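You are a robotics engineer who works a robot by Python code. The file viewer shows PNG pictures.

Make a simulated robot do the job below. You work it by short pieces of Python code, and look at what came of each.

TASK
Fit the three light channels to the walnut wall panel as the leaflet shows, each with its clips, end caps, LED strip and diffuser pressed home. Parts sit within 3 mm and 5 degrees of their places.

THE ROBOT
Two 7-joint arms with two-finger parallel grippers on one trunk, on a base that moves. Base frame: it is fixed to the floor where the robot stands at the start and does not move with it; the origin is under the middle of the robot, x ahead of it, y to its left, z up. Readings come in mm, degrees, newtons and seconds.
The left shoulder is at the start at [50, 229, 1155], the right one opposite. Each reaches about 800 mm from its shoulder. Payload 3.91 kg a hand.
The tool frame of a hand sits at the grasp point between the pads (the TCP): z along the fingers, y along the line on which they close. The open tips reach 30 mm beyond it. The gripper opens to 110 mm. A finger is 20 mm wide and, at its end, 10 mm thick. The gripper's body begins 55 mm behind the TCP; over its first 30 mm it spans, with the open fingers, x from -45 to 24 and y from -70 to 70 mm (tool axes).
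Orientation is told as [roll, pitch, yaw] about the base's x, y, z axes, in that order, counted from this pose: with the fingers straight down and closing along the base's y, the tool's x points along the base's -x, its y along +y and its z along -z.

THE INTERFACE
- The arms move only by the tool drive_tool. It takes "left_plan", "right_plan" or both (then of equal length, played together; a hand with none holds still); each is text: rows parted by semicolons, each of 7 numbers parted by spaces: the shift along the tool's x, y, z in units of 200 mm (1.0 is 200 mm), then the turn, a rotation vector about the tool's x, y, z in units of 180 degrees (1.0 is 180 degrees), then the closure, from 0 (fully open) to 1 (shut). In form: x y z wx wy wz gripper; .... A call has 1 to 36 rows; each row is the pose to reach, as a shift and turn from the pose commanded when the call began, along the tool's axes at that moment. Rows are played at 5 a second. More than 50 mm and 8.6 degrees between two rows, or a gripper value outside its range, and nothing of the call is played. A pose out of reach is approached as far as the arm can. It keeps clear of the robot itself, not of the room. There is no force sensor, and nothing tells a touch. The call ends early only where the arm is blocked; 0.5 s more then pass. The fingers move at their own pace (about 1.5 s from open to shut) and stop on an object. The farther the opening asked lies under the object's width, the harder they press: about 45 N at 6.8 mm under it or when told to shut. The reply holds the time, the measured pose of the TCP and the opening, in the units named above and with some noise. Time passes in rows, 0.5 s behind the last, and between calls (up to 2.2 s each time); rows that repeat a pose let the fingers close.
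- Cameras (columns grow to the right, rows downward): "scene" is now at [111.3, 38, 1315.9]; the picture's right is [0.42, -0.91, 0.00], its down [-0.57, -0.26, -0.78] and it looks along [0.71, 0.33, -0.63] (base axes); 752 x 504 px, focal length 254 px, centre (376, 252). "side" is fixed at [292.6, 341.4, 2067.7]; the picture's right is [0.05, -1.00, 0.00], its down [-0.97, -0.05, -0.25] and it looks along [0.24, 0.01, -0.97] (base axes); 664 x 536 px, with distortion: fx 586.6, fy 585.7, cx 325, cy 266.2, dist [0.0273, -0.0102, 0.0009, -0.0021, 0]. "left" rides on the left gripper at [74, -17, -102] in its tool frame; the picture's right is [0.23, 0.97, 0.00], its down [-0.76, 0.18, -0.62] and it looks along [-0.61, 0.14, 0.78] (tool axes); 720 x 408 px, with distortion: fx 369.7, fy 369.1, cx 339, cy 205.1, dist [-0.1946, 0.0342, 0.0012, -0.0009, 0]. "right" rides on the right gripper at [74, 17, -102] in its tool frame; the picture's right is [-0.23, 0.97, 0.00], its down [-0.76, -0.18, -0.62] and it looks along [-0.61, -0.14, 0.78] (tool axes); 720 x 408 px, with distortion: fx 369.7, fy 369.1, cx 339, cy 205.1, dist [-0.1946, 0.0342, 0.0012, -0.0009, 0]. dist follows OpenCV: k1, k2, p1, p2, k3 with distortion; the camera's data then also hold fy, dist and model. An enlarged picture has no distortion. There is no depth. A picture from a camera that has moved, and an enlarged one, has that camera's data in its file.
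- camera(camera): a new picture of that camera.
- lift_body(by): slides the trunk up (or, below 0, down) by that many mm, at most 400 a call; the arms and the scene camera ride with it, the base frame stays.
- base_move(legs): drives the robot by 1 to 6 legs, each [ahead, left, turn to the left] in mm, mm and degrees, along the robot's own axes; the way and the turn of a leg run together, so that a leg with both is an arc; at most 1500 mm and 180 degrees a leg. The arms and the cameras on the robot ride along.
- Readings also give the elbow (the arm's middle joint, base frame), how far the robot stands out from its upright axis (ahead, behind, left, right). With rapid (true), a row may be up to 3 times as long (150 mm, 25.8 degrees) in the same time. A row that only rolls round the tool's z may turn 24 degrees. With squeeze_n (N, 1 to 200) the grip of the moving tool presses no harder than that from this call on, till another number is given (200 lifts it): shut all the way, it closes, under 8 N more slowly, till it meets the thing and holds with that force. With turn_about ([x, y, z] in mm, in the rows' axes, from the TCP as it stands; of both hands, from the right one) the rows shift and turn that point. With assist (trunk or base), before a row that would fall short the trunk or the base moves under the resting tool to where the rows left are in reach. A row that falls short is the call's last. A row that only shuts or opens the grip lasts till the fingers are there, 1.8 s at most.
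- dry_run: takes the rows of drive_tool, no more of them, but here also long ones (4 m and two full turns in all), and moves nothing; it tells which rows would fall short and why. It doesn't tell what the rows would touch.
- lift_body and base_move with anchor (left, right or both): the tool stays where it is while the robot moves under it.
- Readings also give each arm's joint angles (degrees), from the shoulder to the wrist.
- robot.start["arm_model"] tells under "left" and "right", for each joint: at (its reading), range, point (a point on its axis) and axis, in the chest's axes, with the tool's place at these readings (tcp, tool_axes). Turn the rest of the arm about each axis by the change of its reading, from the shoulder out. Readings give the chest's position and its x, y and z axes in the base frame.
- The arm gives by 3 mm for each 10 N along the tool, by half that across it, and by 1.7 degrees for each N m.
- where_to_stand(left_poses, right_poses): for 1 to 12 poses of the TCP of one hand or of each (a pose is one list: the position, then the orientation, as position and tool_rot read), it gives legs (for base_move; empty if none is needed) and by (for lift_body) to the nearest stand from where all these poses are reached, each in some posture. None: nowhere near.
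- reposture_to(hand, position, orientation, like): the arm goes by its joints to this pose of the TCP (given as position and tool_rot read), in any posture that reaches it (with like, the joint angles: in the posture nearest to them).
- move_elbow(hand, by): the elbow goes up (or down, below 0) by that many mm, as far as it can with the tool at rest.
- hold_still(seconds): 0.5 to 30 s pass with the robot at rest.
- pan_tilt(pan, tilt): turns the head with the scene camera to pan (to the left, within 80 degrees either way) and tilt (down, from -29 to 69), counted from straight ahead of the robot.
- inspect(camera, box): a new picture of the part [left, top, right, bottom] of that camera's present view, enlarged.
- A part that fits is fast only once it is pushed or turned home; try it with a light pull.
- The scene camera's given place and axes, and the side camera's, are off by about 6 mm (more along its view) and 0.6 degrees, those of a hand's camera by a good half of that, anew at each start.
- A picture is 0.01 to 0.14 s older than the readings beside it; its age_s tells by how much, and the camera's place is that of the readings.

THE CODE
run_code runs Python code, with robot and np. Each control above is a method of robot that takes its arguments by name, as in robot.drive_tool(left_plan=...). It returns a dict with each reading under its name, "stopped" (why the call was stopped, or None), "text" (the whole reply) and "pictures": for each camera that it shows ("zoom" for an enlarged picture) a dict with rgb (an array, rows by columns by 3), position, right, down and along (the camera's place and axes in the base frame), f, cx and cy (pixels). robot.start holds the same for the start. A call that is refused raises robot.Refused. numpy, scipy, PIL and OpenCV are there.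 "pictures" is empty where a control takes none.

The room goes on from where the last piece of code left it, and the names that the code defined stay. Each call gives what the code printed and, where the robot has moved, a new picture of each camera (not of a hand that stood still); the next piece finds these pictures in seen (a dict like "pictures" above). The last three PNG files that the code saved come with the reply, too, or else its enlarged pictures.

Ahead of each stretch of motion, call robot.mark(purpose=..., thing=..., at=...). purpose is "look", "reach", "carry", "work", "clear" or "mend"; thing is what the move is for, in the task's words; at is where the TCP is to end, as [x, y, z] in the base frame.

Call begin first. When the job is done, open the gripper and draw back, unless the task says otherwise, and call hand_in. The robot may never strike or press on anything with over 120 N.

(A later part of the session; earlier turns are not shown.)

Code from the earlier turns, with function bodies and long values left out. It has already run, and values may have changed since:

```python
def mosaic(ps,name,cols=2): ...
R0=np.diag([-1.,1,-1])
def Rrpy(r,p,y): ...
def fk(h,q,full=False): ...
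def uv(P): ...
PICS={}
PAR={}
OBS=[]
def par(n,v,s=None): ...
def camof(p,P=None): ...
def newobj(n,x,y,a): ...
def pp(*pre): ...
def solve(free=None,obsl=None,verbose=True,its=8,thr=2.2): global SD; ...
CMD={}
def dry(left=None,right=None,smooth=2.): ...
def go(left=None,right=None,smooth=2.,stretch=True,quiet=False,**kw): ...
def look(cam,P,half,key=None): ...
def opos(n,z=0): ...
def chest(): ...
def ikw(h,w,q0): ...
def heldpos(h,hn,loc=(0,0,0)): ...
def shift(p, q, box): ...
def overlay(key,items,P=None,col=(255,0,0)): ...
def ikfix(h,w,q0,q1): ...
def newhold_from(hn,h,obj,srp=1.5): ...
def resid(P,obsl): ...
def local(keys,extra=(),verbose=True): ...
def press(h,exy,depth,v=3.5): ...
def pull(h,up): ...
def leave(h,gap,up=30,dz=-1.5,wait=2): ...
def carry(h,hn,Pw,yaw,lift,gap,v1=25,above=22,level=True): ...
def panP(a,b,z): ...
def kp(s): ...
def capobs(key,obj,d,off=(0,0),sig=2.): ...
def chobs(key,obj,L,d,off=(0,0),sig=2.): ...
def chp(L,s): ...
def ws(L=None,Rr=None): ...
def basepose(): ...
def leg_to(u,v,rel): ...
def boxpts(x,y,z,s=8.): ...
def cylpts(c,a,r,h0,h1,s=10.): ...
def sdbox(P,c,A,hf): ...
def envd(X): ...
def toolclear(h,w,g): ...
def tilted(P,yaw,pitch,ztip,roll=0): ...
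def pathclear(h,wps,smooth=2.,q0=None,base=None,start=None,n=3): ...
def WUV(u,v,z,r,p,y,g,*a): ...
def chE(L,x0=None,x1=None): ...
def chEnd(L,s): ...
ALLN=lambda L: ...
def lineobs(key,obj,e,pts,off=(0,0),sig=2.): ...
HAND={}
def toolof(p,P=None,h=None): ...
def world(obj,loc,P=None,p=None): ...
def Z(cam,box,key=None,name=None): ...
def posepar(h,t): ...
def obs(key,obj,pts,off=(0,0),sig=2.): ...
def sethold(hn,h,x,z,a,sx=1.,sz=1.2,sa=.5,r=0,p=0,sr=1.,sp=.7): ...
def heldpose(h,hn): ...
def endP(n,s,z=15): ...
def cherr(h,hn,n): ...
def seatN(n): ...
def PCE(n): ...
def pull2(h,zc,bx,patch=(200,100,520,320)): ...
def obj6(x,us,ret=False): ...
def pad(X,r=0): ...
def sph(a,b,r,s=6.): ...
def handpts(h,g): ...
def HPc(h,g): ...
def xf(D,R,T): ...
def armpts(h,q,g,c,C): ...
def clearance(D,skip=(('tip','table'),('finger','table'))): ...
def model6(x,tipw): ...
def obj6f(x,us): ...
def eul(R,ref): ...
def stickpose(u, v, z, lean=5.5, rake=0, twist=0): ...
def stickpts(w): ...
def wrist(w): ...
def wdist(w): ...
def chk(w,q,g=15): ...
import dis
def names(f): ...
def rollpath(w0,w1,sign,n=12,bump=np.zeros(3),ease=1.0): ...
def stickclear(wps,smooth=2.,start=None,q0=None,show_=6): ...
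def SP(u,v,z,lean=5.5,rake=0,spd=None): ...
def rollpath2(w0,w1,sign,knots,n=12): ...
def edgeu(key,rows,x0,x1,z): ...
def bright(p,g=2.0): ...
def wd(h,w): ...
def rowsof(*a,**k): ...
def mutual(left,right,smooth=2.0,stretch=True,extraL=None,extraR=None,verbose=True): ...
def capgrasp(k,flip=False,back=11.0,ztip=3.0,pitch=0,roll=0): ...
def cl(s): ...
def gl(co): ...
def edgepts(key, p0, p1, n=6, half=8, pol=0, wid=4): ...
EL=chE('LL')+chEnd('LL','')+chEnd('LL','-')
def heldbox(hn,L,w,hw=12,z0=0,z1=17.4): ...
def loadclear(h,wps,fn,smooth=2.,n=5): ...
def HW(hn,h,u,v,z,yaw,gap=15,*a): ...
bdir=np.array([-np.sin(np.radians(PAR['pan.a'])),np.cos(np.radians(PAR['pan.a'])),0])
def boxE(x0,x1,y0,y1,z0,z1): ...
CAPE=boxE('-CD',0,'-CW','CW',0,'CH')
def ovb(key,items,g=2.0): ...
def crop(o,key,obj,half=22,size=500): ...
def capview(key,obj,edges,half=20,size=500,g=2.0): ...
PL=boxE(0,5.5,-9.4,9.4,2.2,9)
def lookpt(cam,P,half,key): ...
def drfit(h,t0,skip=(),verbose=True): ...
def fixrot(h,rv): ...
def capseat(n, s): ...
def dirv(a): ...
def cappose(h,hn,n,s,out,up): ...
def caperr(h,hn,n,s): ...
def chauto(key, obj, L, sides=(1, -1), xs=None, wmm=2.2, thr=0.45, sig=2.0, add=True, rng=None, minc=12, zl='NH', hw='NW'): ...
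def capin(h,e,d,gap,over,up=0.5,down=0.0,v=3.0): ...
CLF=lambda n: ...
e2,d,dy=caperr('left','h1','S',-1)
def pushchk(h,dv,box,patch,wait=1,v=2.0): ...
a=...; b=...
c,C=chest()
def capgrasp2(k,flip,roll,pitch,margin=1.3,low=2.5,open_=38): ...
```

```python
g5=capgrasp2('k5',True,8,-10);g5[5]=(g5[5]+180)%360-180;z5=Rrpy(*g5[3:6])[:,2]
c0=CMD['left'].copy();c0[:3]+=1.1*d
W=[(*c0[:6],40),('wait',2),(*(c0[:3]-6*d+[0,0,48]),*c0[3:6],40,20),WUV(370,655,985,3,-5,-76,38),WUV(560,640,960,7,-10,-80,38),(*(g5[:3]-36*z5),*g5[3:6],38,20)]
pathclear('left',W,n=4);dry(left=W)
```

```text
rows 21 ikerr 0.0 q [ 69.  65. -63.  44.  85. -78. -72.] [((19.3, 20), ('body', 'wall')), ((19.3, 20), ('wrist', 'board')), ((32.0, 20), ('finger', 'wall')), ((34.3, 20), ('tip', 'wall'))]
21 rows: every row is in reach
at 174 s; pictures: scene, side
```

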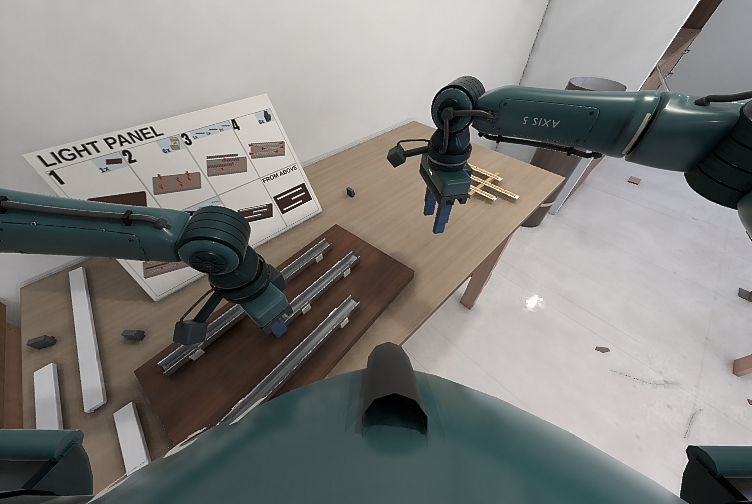

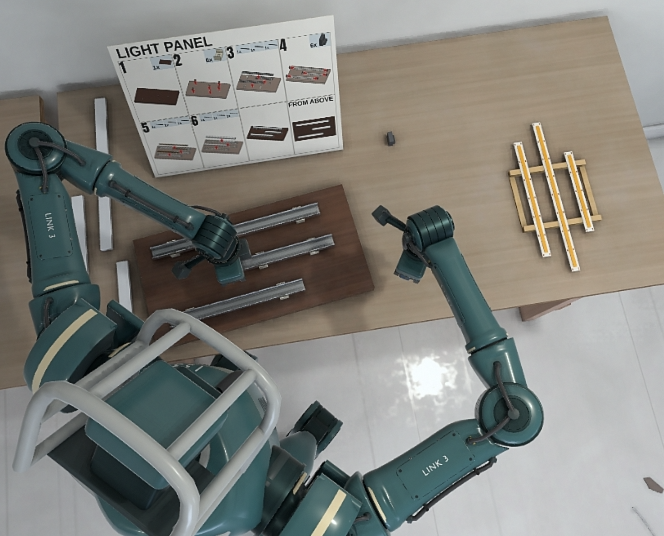

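```python
for w in (np.r_[g5[:3]-36*z5,g5[3:6]],g5):
  q=np.array([69,65,-63,44,85,-78,-72.])
  for q1 in (70,80,90,100,110,120):
    o=ikfix('left',w,q,q1);q=o[0] if isinstance(o,tuple) else o
    T_,R_,pts,axs=fk('left',q,True)
    print(q1,np.round(q),'elbow',np.round(uv(c+C@pts[3])),round((c+C@pts[3])[2]),clearance(armpts('left',q,38,c,C))[:4])
```

```text
70 [ 70.  65. -66.  44.  87. -78. -72.] elbow [301. 732.] 1119 [(19.3, ('body', 'wall')), (19.3, ('wrist', 'board')), (32.0, ('finger', 'wall')), (34.3, ('tip', 'wall'))]
80 [ 80.  66. -85.  44.  98. -73. -72.] elbow [303. 733.] 1138 [(19.3, ('body', 'wall')), (19.3, ('wrist', 'board')), (32.0, ('finger', 'wall')), (34.3, ('tip', 'wall'))]
90 [  90.   66. -105.   44.  108.  -69.  -73.] elbow [304. 730.] 1156 [(19.3, ('body', 'wall')), (19.3, ('wrist', 'board')), (32.0, ('finger', 'wall')), (34.3, ('tip', 'wall'))]
100 [ 100.   64. -125.   44.  121.  -65.  -75.] elbow [306. 723.] 1176 [(19.3, ('body', 'wall')), (19.4, ('wrist', 'board')), (32.0, ('finger', 'wall')), (34.3, ('tip', 'wall'))]
110 [ 110.   61. -147.   47.  134.  -60.  -78.] elbow [307. 716.] 1200 [(18.5, ('wrist', 'board')), (22.7, ('body', 'wall')), (35.1, ('finger', 'wall')), (37.0, ('fore', 'board'))]
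120 [ 120.   69. -147.   60.  121.  -58.  -69.] elbow [291. 757.] 1208 [(28.0, ('wrist', 'board')), (30.2, ('body', 'board')), (34.7, ('flange', 'board')), (40.0, ('fore', 'board'))]
70 [ 70.  62. -72.  38.  92. -72. -75.] elbow [305. 715.] 1112 [(14.6, ('body', 'wall')), (26.0, ('wrist', 'board')), (27.4, ('finger', 'wall')), (29.6, ('tip', 'wall'))]
80 [ 80.  63. -95.  38. 106. -68. -76.] elbow [308. 714.] 1132 [(14.6, ('body', 'wall')), (26.2, ('wrist', 'board')), (27.4, ('finger', 'wall')), (29.6, ('tip', 'wall'))]
90 [  90.   61. -118.   38.  121.  -63.  -78.] elbow [311. 707.] 1152 [(14.6, ('body', 'wall')), (27.0, ('wrist', 'board')), (27.4, ('finger', 'wall')), (29.6, ('tip', 'wall'))]
100 [ 100.   57. -147.   38.  144.  -58.  -83.] elbow [315. 688.] 1176 [(14.8, ('body', 'wall')), (27.5, ('finger', 'wall')), (29.2, ('wrist', 'board')), (29.7, ('tip', 'wall'))]
110 [ 110.   64. -147.   53.  130.  -54.  -74.] elbow [303. 727.] 1196 [(13.7, ('wrist', 'board')), (32.2, ('fore', 'board')), (35.0, ('body', 'wall')), (39.2, ('flange', 'board'))]
120 [ 120.   71. -147.   65.  116.  -54.  -65.] elbow [286. 769.] 1202 [(25.6, ('wrist', 'board')), (28.6, ('body', 'board')), (33.3, ('flange', 'board')), (39.7, ('fore', 'board'))]
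at 174 s; pictures: none, as the robot has not moved
```

```python
robot.mark(purpose='reach',thing='end cap 2 (by the wall)',at=[float(x) for x in g5[:3]])
r=go(left=W)
a=look('left',world('k5',(-12,0,10)),32,'k5h');b=look('scene',capseat('S',-1)[0]+[0,0,8],22,'c1s');c_=look('side',capseat('S',-1)[0]+[0,0,8],22,'c1t')
mosaic([bright(a,1.6),ovb('k5h',[('k5',CAPE),('k7',CAPE)],1.6),bright(b,1.7),bright(c_,1.7)],'a.png',2)
```

```text
t179.2 left cmd [973.12 828.41 921.75   8.   -10.   -81.17] gap 39.0 | meas-cmd [-0.02 -1.01  0.25] [-0.2   0.2  -0.23] cam-cmd [ 0.65 -0.28 -0.42] [-0.2   0.11 -0.1 ] q [95, 65, -116, 43, 116, -67, -75]
at 179 s; pictures: scene, left, side, a.png
```

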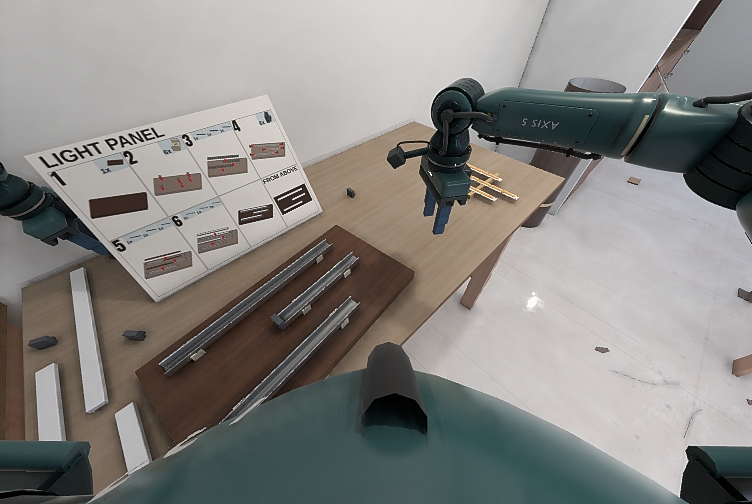

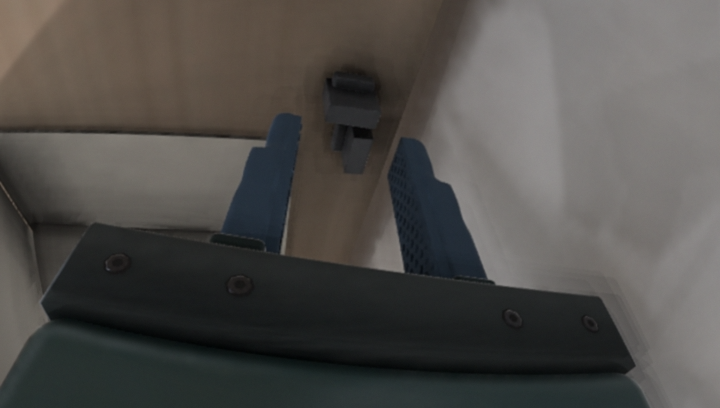

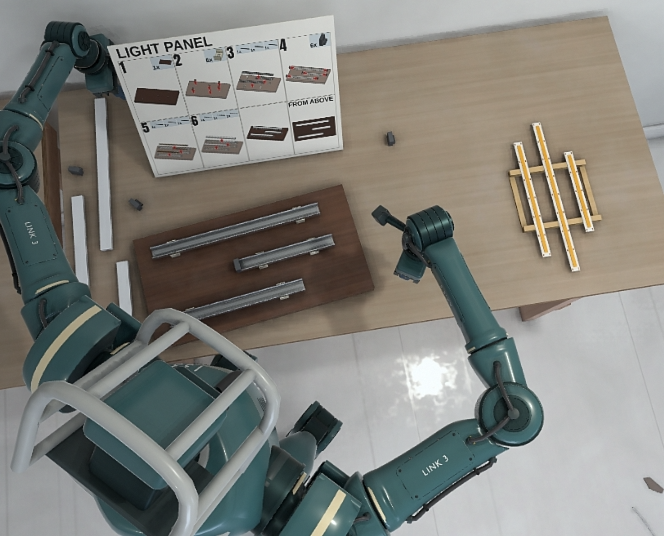

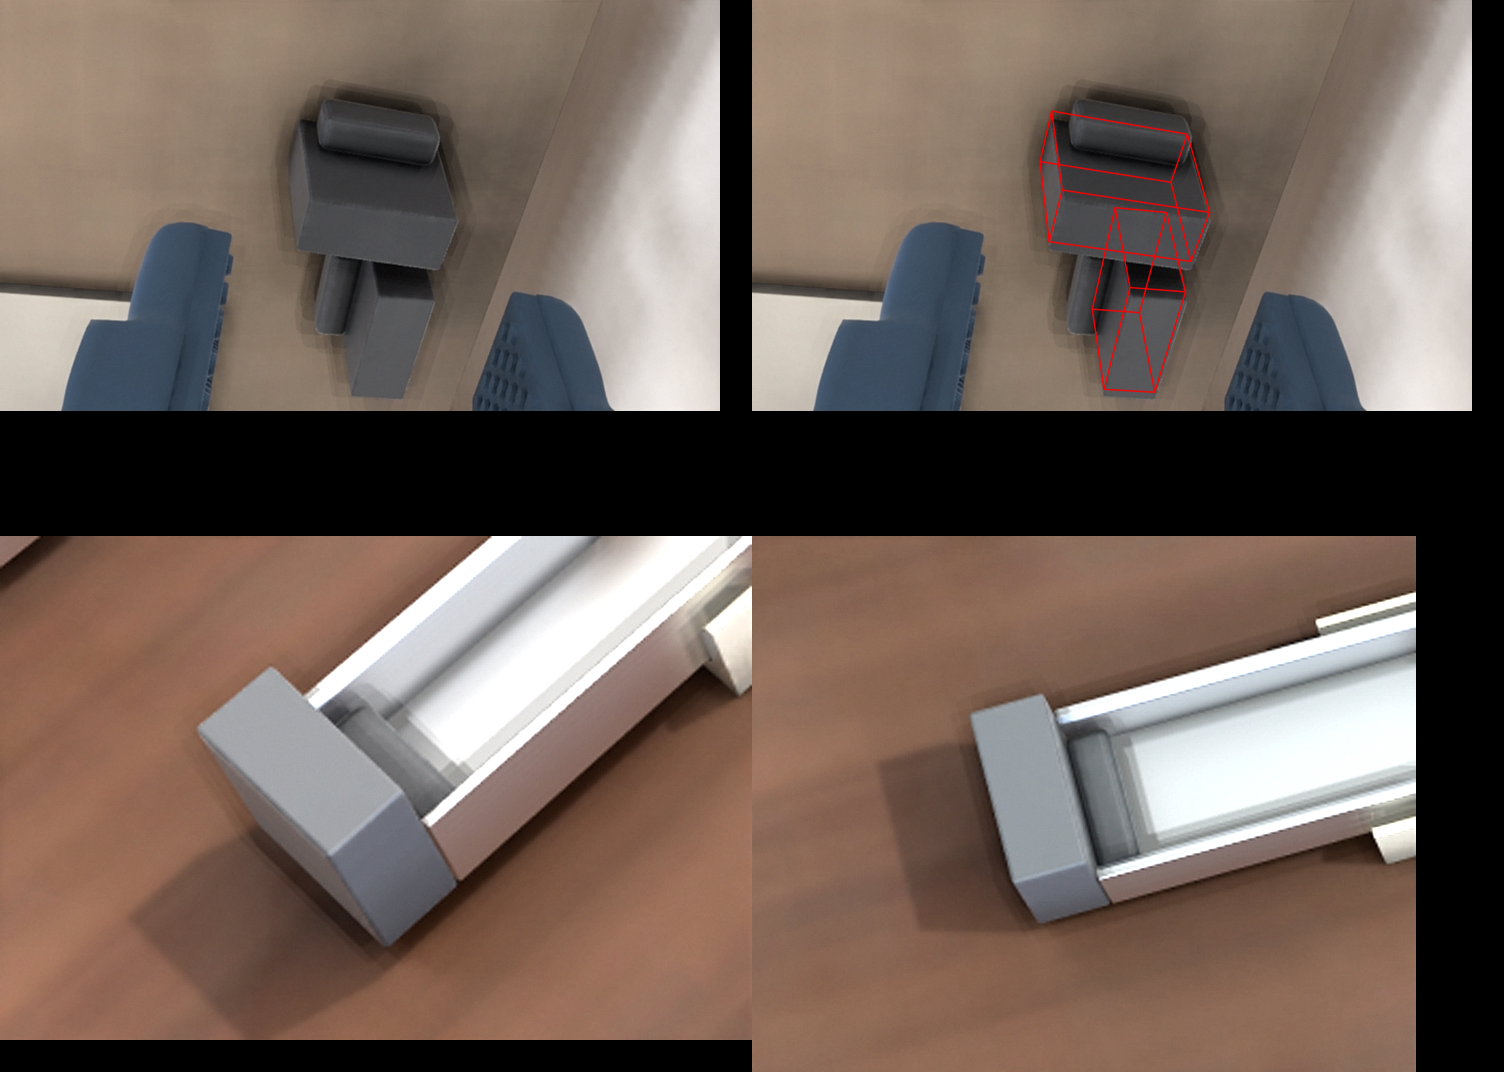

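```python
def newcapseat(k,n,s):
    P_,ya=capseat(n,s);par(k+'.x',P_[0],3);par(k+'.y',P_[1],3);par(k+'.a',ya,2);par(k+'.z',P_[2]-PAR['zt'],3)
def seatrep(k,n,s):
    P_,ya=capseat(n,s);e=world(k,(0,0,0))-P_;print(k,'gap %.2f lat %.2f up %.2f yaw %.2f'%(-e@dirv(ya),e@dirv(ya+90),e[2],PAR[k+'.a']-ya))
newcapseat('e1','S',-1)
capobs('c1s','e1',{'f+t':(273,666),'b+t':(198,728),'b-t':(333,857),'f-t':(402,791),'b-b':(389,947),'f-b':(457,883)},(0,536),2.5);chobs('c1s','fS','LS',{'--t':(427,827),'--b':(459,881)},(0,536),2.5)
capobs('c1t','e1',{'f+t':(1044,695),'b+t':(971,714),'b-t':(1016,885),'f-t':(1087,866),'b-b':(1038,923),'f-b':(1108,903)},(752,536),2.5);chobs('c1t','fS','LS',{'-+t':(1052,712),'--t':(1098,881),'--b':(1111,903)},(752,536),2.5)
capobs('k5h','k5',{'f+b':(301,120),'b+b':(289,169),'f+t':(308,199),'b+t':(297,248),'f-t':(457,218),'b-t':(441,269)})
capobs('k5h','k7',{'f-t':(378,294),'b-t':(433,299),'f+t':(352,396),'b+t':(403,398)})
solve(verbose=False);seatrep('e1','S',-1);caperr('left','h1','S',-1) if False else None
pp('k5');pp('k7');dv=toolof(PICS['k5h'])[0]-CMD['left'][:3];print(dv);pp('C')
```

```text
e1 gap 0.38 lat -0.27 up 0.27 yaw -0.09
k5.x=981.53(0.38); k5.y=830.79(0.38); k5.a=99.03(0.39)
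k7.x=989.88(0.41); k7.y=803.59(0.43); k7.a=192.53(0.57)
[-0.26 -0.23 -0.28]
CW=11.81(0.03); CD=9.55(0.05); CH=22.33(0.10)
at 179 s; pictures: none, as the robot has not moved
```

```python
CMD['left'][:3]+=dv
g5=capgrasp2('k5',True,8,-10,margin=1.0);g5[5]=(g5[5]+180)%360-180
r=go(left=[(*(g5[:3]-20*z5),*g5[3:6],37,12),(*g5,36,10),('wait',1),(*g5,30),(*g5,15),('wait',1)],smooth=0.7)
HAND['h5']='left';newhold_from('h5','left','k5');pp('h5')
a=Z('left',[270,90,440,220],'c5a');mosaic([bright(a,2),ovb('c5a',[('h5',CAPE+PL),('k7',CAPE)],2)],'a.png',2)
```

```text
t181.7 left cmd [979.09 823.25 886.66   8.   -10.   -80.97] gap 23.0 | meas-cmd [-0.19  0.45  1.94] [0.1  0.1  0.07] cam-cmd [2.17 0.48 0.67] [-0.03 -0.08  0.22] q [88, 61, -114, 38, 119, -64, -78]
h5.x=-13.21(0.00); h5.y=0.00(0.00); h5.z=-37.57(0.00); h5.a=180.00(0.00); h5.r=-7.98(0.00); h5.p=10.00(0.00)
at 182 s; pictures: scene, left, side, a.png
```

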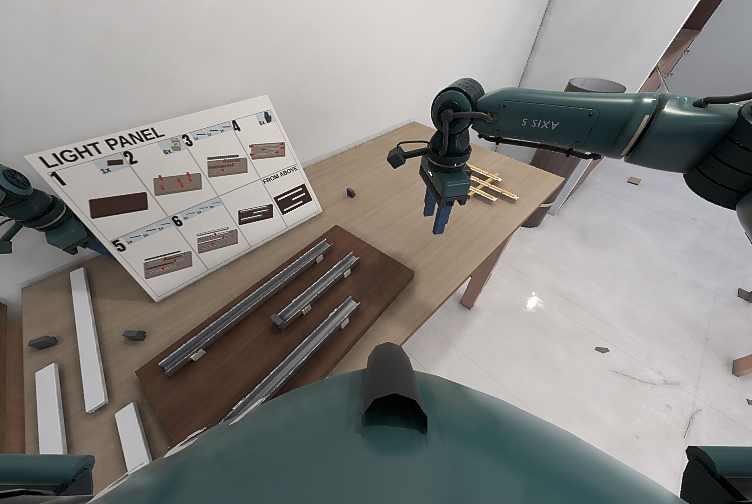

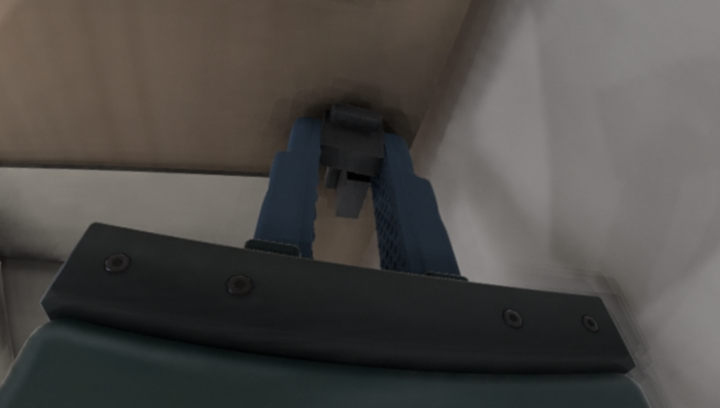

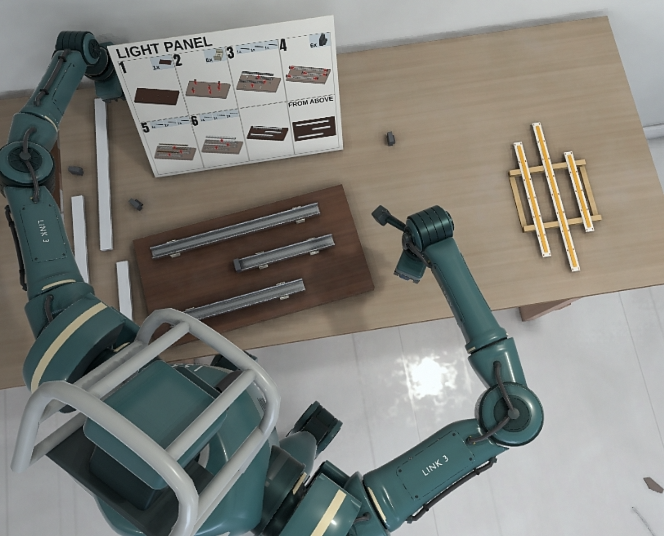

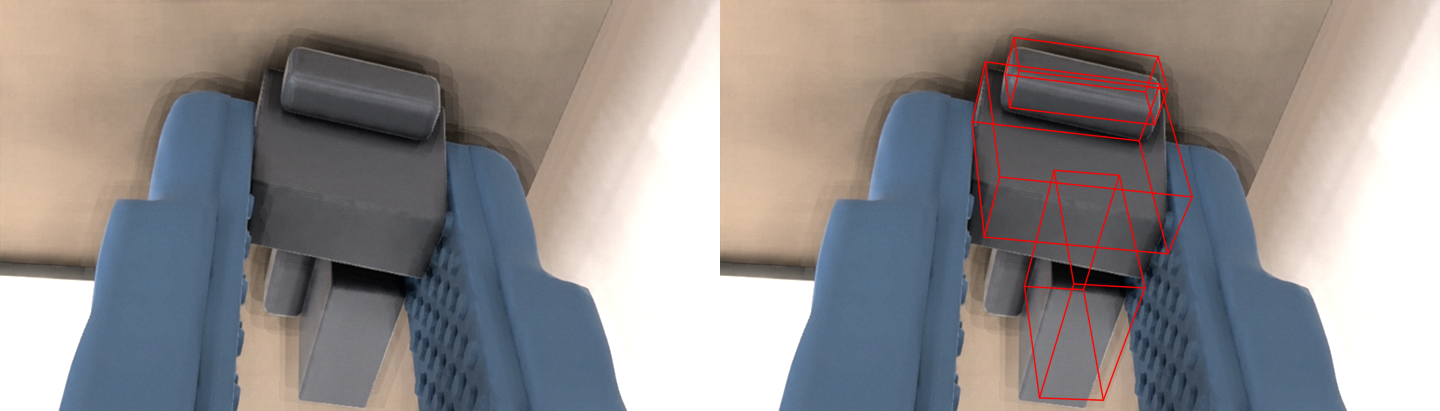

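```python
par('h5.r',0,0.6);par('h5.p',10,1.2);par('h5.a',180,0.7);par('h5.y',0,0.3);par('h5.z',-35.5,1.2);par('h5.x',-12.5,1.5)
capobs('c5a','h5',{'f+b':(266,69),'f+t':(268,183),'b+t':(251,243),'f-t':(445,215),'b-t':(424,278)},sig=2.2)
newobj('k8',PAR['k7.x'],PAR['k7.y'],PAR['k7.a']);capobs('c5a','k8',{'f-t':(331,284),'b-t':(406,293),'f+t':(300,399),'b+t':(365,407)})
solve(verbose=False);pp('h5');pp('k8')
print('cap corners z',[round(heldpos('left','h5',(x,y,0))[2]-PAR['zt'],2) for x in(0,-9.5) for y in(-11.8,11.8)])
mosaic([ovb('c5a',[('h5',CAPE+PL),('k8',CAPE)],2)],'a.png',1)
w=cappose('left','h5','L',1,11,1.0);print(w)
c0=CMD['left']
W=[(*(c0[:3]-40*z5),*c0[3:6],15,16),WUV(560,645,965,7,-10,-80,15),WUV(380,640,985,3,-10,-76,15),WUV(285,480,985,0,-10,-72,15),(*(w[:3]+[0,0,48]+4*bdir),*w[3:6],15),(*w,15,12)]
pathclear('left',W,n=4);dry(left=W)
```

```text
h5.x=-11.63(0.50); h5.y=0.39(0.20); h5.z=-36.66(0.83); h5.a=179.80(0.58); h5.r=-0.72(0.48); h5.p=10.26(0.90)
k8.x=987.04(1.15); k8.y=802.86(1.36); k8.a=192.03(0.75)
cap corners z [np.float64(2.31), np.float64(-0.67), np.float64(2.26), np.float64(-0.72)]
[721.67 367.21 917.63   0.73 -10.26 -70.76]
rows 24 ikerr 0.0 q [ 81.  30. -88.  87.  78. -78.  19.] [((15.2, 0), ('body', 'wall')), ((19.7, 2), ('wrist', 'board')), ((37.4, 0), ('fore', 'board')), ((38.3, 4), ('body', 'board'))]
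24 rows: every row is in reach
at 182 s; pictures: scene, side, a.png
```

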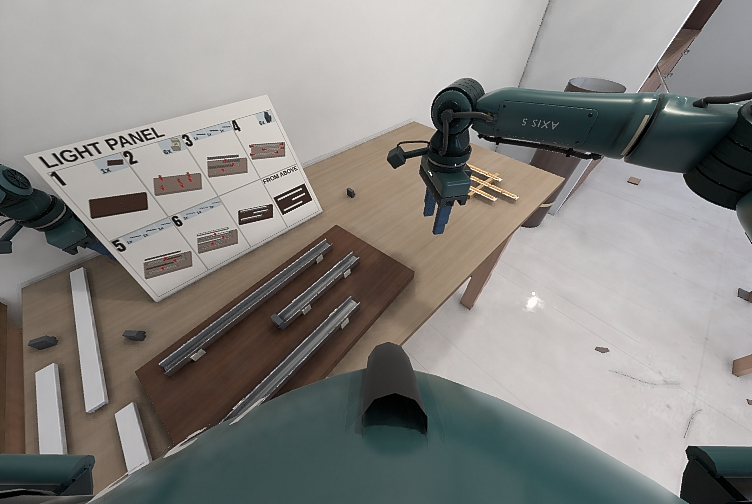

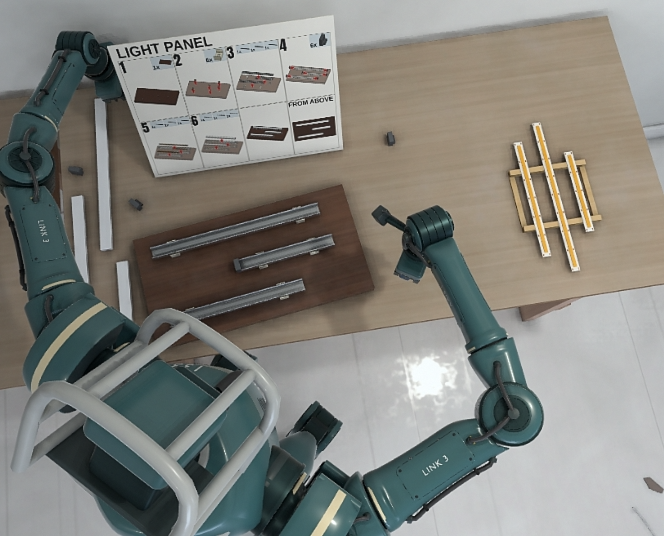

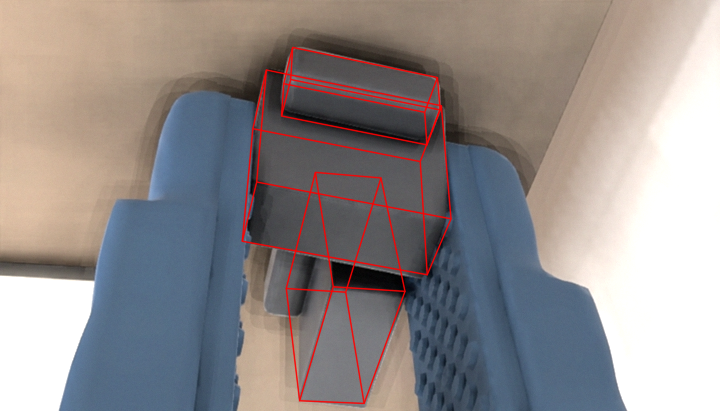

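```python
par('h5.z',-35.9,0.5);solve(verbose=False);pp('h5')
w=cappose('left','h5','L',1,11,1.0)
W=[(*(c0[:3]-40*z5),*c0[3:6],15,16),WUV(560,645,965,7,-10,-80,15),WUV(380,640,985,3,-10,-76,15),WUV(285,480,985,0,-10,-72,15),(*(w[:3]+[0,0,48]+4*bdir),*w[3:6],15),(*w,15,12)]
mutual(W,None)
robot.mark(purpose='carry',thing='end cap 2',at=[float(x) for x in w[:3]])
r=go(left=W)
a=Z('left',[240,0,460,200],'c5b');b=look('scene',capseat('L',1)[0]+[0,0,8],30,'c5c');c_=look('side',capseat('L',1)[0]+[0,0,8],30,'c5d')
mosaic([bright(a,1.6),ovb('c5b',[('h5',CAPE),('fL',EL)],1.6),bright(b,1.4),c_],'a.png',2);caperr('left','h5','L',1)
```

```text
h5.x=-11.85(0.38); h5.y=0.35(0.19); h5.z=-36.18(0.46); h5.a=179.79(0.58); h5.r=-0.67(0.47); h5.p=10.21(0.89)
mutual [458 458 458 458 458 458 458 458 458 449 404 360 316 273 230 189 146 105
  79  76  80  77  76  76]
t186.9 left cmd [721.85 366.91 917.22   0.68 -10.21 -70.74] gap 22.9 | meas-cmd [-1.55 -0.01  1.18] [ 0.12  0.11 -0.06] cam-cmd [ 1.65  1.23 -1.08] [0.05 0.2  0.11] q [98, 27, -113, 87, 94, -62, 20]
gap 10.43 lateral 1.39 up 2.19 yaw -0.04 nose-up 0.11 roll -0.12
at 187 s; pictures: scene, left, side, a.png
```

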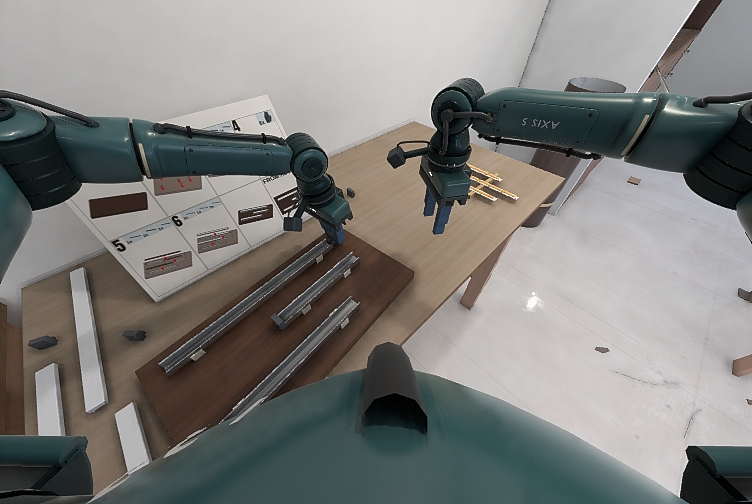

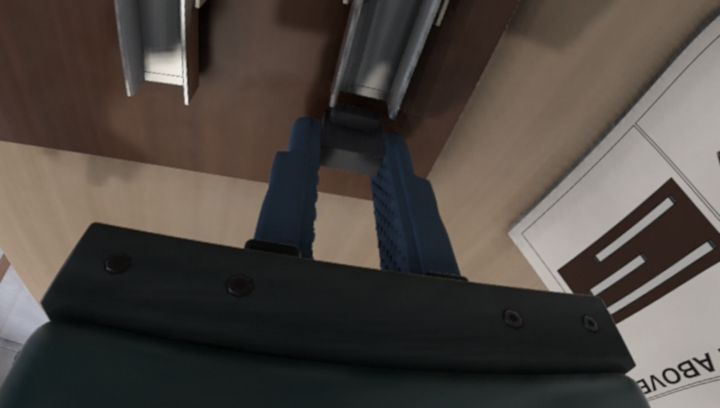

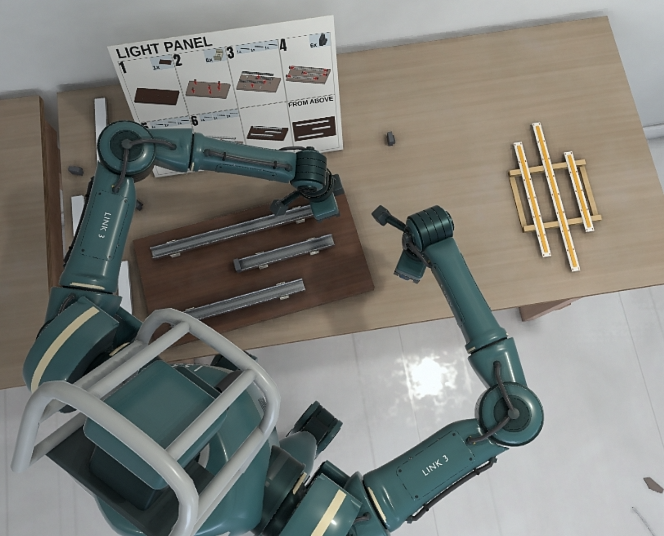

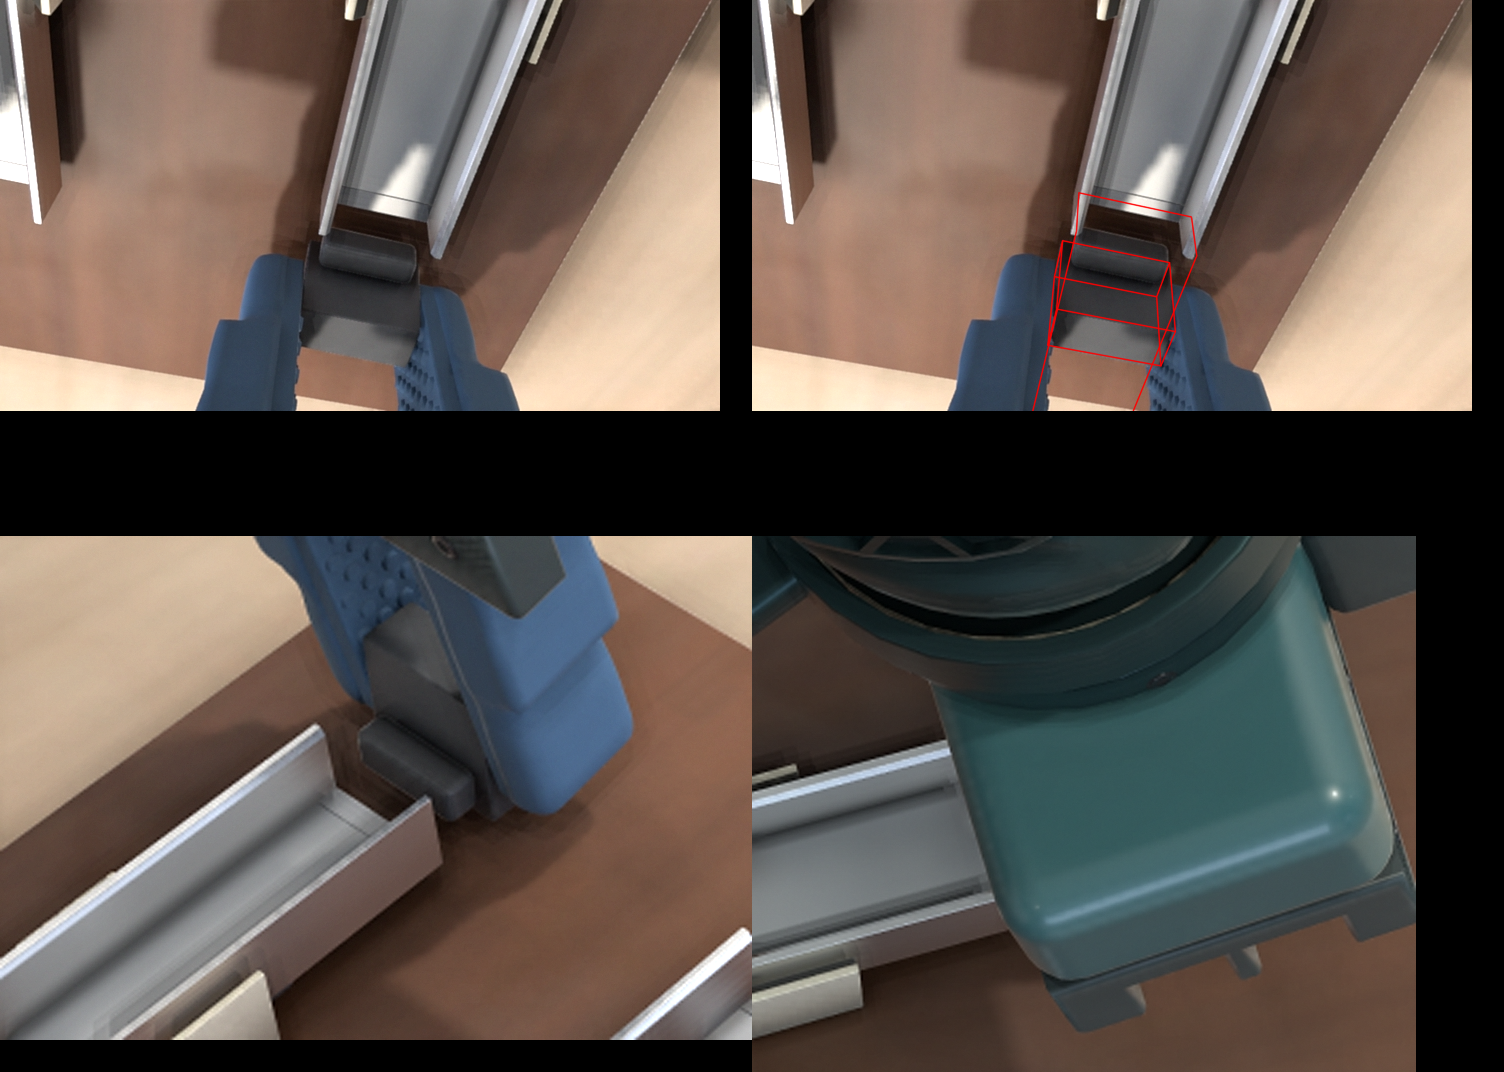

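```python
a=Z('left',[300,80,430,182],'c5e');b=Z('left',[100,40,230,114],'c5f');c_=look('scene',heldpos('left','h5',(3,0,10)),18,'c5g')
mosaic([bright(a,2),bright(b,1.2),bright(c_,1.8),ovb('c5g',[('h5',CAPE+PL),('fL',chEnd('LL',''))],1.8)],'a.png',2)
```

```text
at 187 s; pictures: a.png
```

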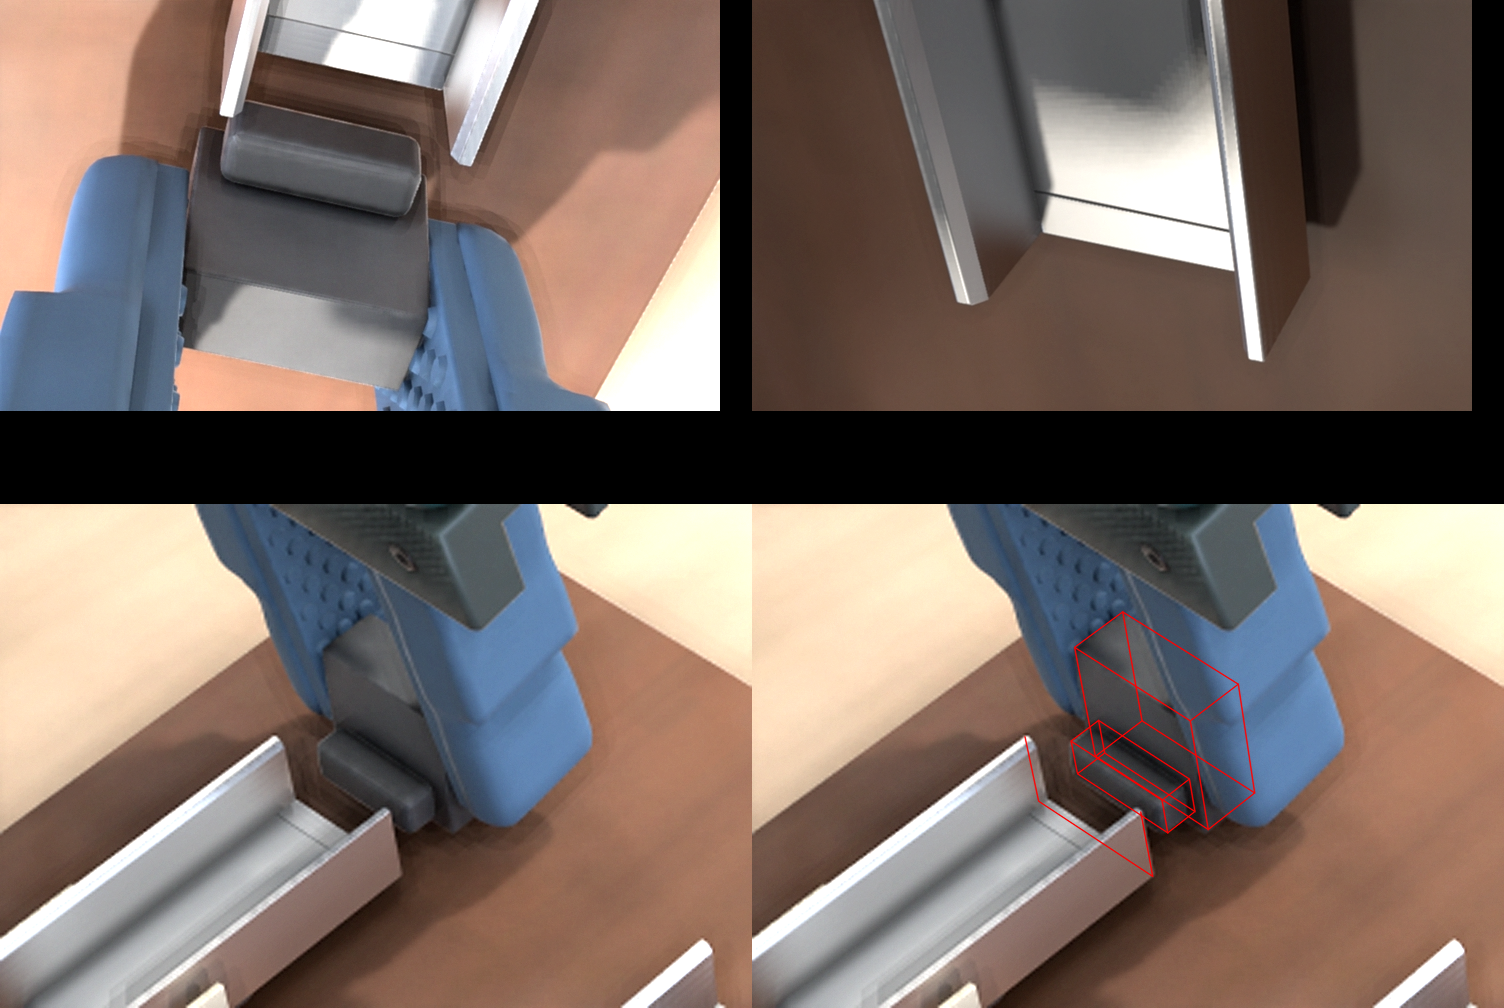

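```python
chobs('c5e','fL','LL',{'+-t':(221,114),'++t':(472,166)});capobs('c5e','h5',{'f+b':(200,126),'f-b':(423,174),'b-t':(398,389)},sig=2.2)
chobs('c5f','fS','LS',{'+-t':(956,302),'++t':(1264,361),'++b':(1309,278)},(752,0),2.5)
capobs('c5g','h5',{'f-t':(323,650),'f+b':(453,833)},(0,504),3);chobs('c5g','fL','LL',{'++t':(274,735),'+-t':(391,812),'+-b':(401,875)},(0,504),2.5)
chauto('c5b','fL','LL',xs=np.arange(150,178,3.),wmm=2.5)
solve(verbose=False);pp('h5');e,d,dy=caperr('left','h5','L',1)
```

```text
c5b fL 1 n 10 / 10 dev mm [0.55 0.55 0.63 0.6 ]
c5b fL -1 n 9 / 10 dev mm [-2.11 -2.08 -2.15 -1.95]
h5.x=-11.86(0.29); h5.y=0.24(0.16); h5.z=-36.15(0.40); h5.a=179.45(0.50); h5.r=-0.40(0.42); h5.p=10.48(0.71)
gap 10.60 lateral 0.33 up 0.60 yaw -0.45 nose-up 0.38 roll -0.37
at 187 s; pictures: none, as the robot has not moved
```

```python
def reorient(h,hn,dpitch=0,dyaw=0,droll=0):
    # change of CMD that turns the held thing about its own origin
    c0=CMD[h].copy();U0=Rrpy(*c0[3:6])@R0.T;off=np.array([PAR[hn+'.'+k] for k in 'xyz']);c1=c0.copy();c1[3:6]+=[droll,dpitch,dyaw]
    c1[:3]=c0[:3]+U0@off-Rrpy(*c1[3:6])@R0.T@off;return c1
def capin2(h,hn,e,d,over=3.4,dpitch=0,dyaw=0,droll=0,v=3.0):
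    gap=-e@d-0.38;c0=reorient(h,hn,dpitch,dyaw,droll);c0[:3]-=e-(e@d)*d-[0,0,0.3];seat=c0.copy();seat[:3]+=gap*d
    a=c0.copy();a[:3]+=1.5*d;a[2]+=0.5
    b=seat.copy();b[:3]-=3.0*d;b[2]+=0.4
    f=seat.copy();f[:3]+=over*d
    return seat,[(*a,2.0),(*b,v),(*seat,2.0),(*f,2.0),('wait',1)]
ref=Z('side',[140,225,220,290],'pref2')
seat,W=capin2('left','h5',e,d,dpitch=1.2,dyaw=0.4)
robot.mark(purpose='work',thing='end cap 2 (push into the long channel)',at=[float(x) for x in seat[:3]])
r=go(left=W,smooth=0.5)
now=Z('side',[140,225,220,290]);print('panel shift px (4.1 px/mm)',shift(ref,now,(60,130,330,300)))
a=Z('left',[300,80,430,182],'c5h');c_=look('scene',capseat('L',1)[0]+[0,0,10],18,'c5i')
mosaic([bright(a,2),bright(c_,1.8)],'a.png',2)
```

```text
t188.8 left cmd [718.   379.16 916.81   0.68  -9.01 -70.34] gap 22.9 | meas-cmd [ 0.4  -2.26 -1.11] [-0.18 -0.69 -0.36] cam-cmd [ 1.51 -1.34 -1.69] [-0.04 -0.62 -0.18] q [98, 29, -113, 89, 94, -62, 21]
panel shift px (4.1 px/mm) [-3.47  1.62  0.99]
at 189 s; pictures: scene, left, side, a.png
```

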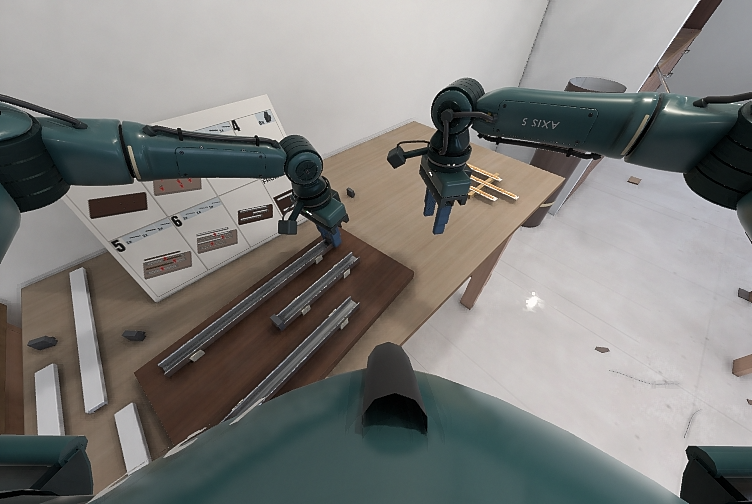

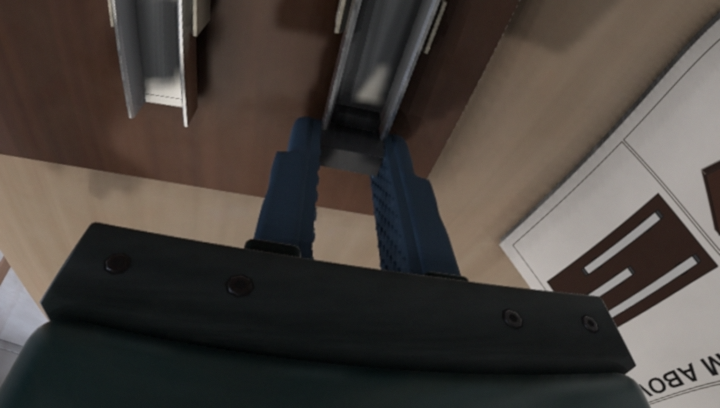

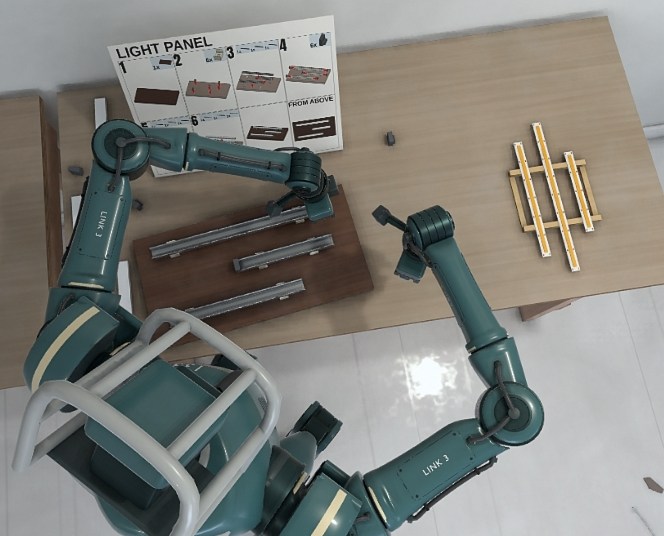

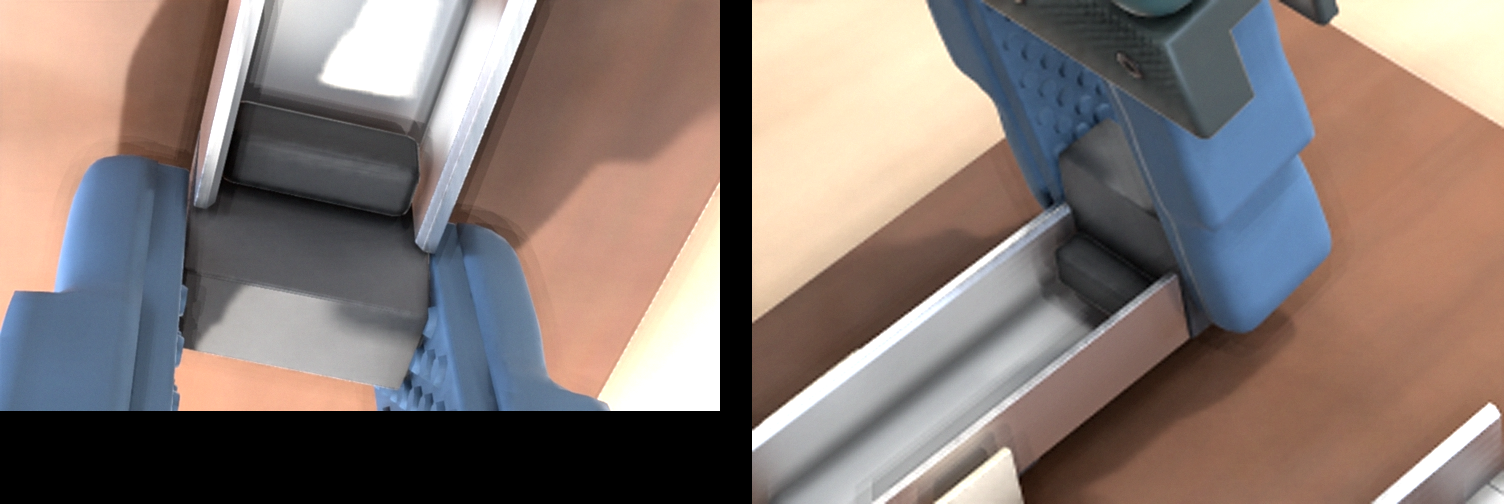

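```python
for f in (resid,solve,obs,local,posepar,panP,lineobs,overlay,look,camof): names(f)
print(OBS[-1]);print(PICS['c5h'].keys(),PICS['c5h']['t'])
dis.dis(solve)
```

```text
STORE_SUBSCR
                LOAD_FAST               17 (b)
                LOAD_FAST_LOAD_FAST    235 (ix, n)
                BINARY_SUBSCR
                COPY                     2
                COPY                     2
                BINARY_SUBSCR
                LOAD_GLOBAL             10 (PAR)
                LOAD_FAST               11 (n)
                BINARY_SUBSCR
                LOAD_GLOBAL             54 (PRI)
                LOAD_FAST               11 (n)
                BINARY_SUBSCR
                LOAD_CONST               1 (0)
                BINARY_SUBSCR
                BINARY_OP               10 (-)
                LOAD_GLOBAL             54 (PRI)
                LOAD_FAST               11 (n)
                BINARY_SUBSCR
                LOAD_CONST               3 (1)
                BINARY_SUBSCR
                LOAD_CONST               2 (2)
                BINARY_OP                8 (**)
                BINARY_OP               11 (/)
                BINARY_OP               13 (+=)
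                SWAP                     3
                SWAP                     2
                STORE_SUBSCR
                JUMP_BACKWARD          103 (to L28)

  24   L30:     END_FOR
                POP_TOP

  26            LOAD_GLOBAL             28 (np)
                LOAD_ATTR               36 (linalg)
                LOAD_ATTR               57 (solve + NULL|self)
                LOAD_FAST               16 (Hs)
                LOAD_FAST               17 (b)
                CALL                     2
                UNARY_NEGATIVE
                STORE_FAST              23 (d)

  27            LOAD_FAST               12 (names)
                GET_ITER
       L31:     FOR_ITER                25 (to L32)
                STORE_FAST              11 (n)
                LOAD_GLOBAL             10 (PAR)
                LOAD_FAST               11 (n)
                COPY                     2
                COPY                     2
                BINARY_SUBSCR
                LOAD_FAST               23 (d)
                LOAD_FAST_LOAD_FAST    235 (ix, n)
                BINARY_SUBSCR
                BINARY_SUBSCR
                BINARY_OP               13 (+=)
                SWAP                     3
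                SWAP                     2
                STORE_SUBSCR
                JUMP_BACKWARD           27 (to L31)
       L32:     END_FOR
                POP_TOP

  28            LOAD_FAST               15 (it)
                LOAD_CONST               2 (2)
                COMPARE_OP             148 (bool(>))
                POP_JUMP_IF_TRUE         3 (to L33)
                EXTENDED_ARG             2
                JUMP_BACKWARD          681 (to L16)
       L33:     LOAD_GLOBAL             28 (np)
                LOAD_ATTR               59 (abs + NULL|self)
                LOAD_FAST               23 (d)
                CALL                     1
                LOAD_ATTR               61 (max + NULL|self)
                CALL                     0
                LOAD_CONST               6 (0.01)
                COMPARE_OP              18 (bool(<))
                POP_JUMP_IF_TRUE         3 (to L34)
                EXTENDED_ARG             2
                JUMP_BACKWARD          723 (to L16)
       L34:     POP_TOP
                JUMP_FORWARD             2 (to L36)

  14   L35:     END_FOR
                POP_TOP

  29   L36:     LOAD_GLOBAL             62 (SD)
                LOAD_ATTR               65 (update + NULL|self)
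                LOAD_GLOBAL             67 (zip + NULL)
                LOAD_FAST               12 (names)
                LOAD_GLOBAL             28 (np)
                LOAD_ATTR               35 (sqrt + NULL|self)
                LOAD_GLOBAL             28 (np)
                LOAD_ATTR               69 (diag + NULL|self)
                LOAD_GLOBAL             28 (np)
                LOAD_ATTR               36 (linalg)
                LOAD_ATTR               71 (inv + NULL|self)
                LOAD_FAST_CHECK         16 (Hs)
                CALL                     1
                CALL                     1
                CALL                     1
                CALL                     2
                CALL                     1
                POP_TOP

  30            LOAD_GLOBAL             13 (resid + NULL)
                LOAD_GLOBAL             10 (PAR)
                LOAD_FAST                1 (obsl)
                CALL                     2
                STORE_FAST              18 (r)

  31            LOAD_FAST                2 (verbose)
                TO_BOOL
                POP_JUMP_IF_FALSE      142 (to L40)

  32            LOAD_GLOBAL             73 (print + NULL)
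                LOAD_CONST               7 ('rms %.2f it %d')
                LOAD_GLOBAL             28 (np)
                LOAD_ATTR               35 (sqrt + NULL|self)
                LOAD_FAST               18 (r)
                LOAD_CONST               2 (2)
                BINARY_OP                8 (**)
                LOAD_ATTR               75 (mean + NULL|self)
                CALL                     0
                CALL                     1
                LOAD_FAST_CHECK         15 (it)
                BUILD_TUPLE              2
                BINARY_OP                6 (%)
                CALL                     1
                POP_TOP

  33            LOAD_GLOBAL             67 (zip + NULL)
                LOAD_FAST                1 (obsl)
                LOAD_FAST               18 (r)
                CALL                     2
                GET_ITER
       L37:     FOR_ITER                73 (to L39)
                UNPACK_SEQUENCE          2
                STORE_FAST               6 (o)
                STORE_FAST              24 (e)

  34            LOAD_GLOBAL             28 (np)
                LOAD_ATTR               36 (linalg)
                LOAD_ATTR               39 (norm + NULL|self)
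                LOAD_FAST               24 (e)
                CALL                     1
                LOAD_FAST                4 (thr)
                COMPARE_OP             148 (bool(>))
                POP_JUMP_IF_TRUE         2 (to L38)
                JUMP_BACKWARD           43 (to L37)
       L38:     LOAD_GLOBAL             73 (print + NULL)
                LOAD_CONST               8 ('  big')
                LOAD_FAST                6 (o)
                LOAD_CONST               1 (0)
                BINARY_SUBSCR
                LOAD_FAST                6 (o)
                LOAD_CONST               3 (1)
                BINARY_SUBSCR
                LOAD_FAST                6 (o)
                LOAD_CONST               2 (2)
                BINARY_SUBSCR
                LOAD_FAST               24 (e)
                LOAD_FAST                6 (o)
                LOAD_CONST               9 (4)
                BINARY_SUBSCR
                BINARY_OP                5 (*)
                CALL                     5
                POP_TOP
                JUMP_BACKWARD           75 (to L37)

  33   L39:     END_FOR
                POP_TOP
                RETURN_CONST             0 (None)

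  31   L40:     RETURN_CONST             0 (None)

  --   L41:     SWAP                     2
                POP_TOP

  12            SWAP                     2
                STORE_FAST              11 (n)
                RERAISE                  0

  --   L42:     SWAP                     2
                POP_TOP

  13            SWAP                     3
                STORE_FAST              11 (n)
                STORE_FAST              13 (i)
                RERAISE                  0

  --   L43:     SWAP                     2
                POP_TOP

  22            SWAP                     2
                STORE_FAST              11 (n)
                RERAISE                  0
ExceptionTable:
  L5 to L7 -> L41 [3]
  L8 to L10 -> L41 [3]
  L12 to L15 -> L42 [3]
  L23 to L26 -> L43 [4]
at 189 s; pictures: none, as the robot has not moved
```

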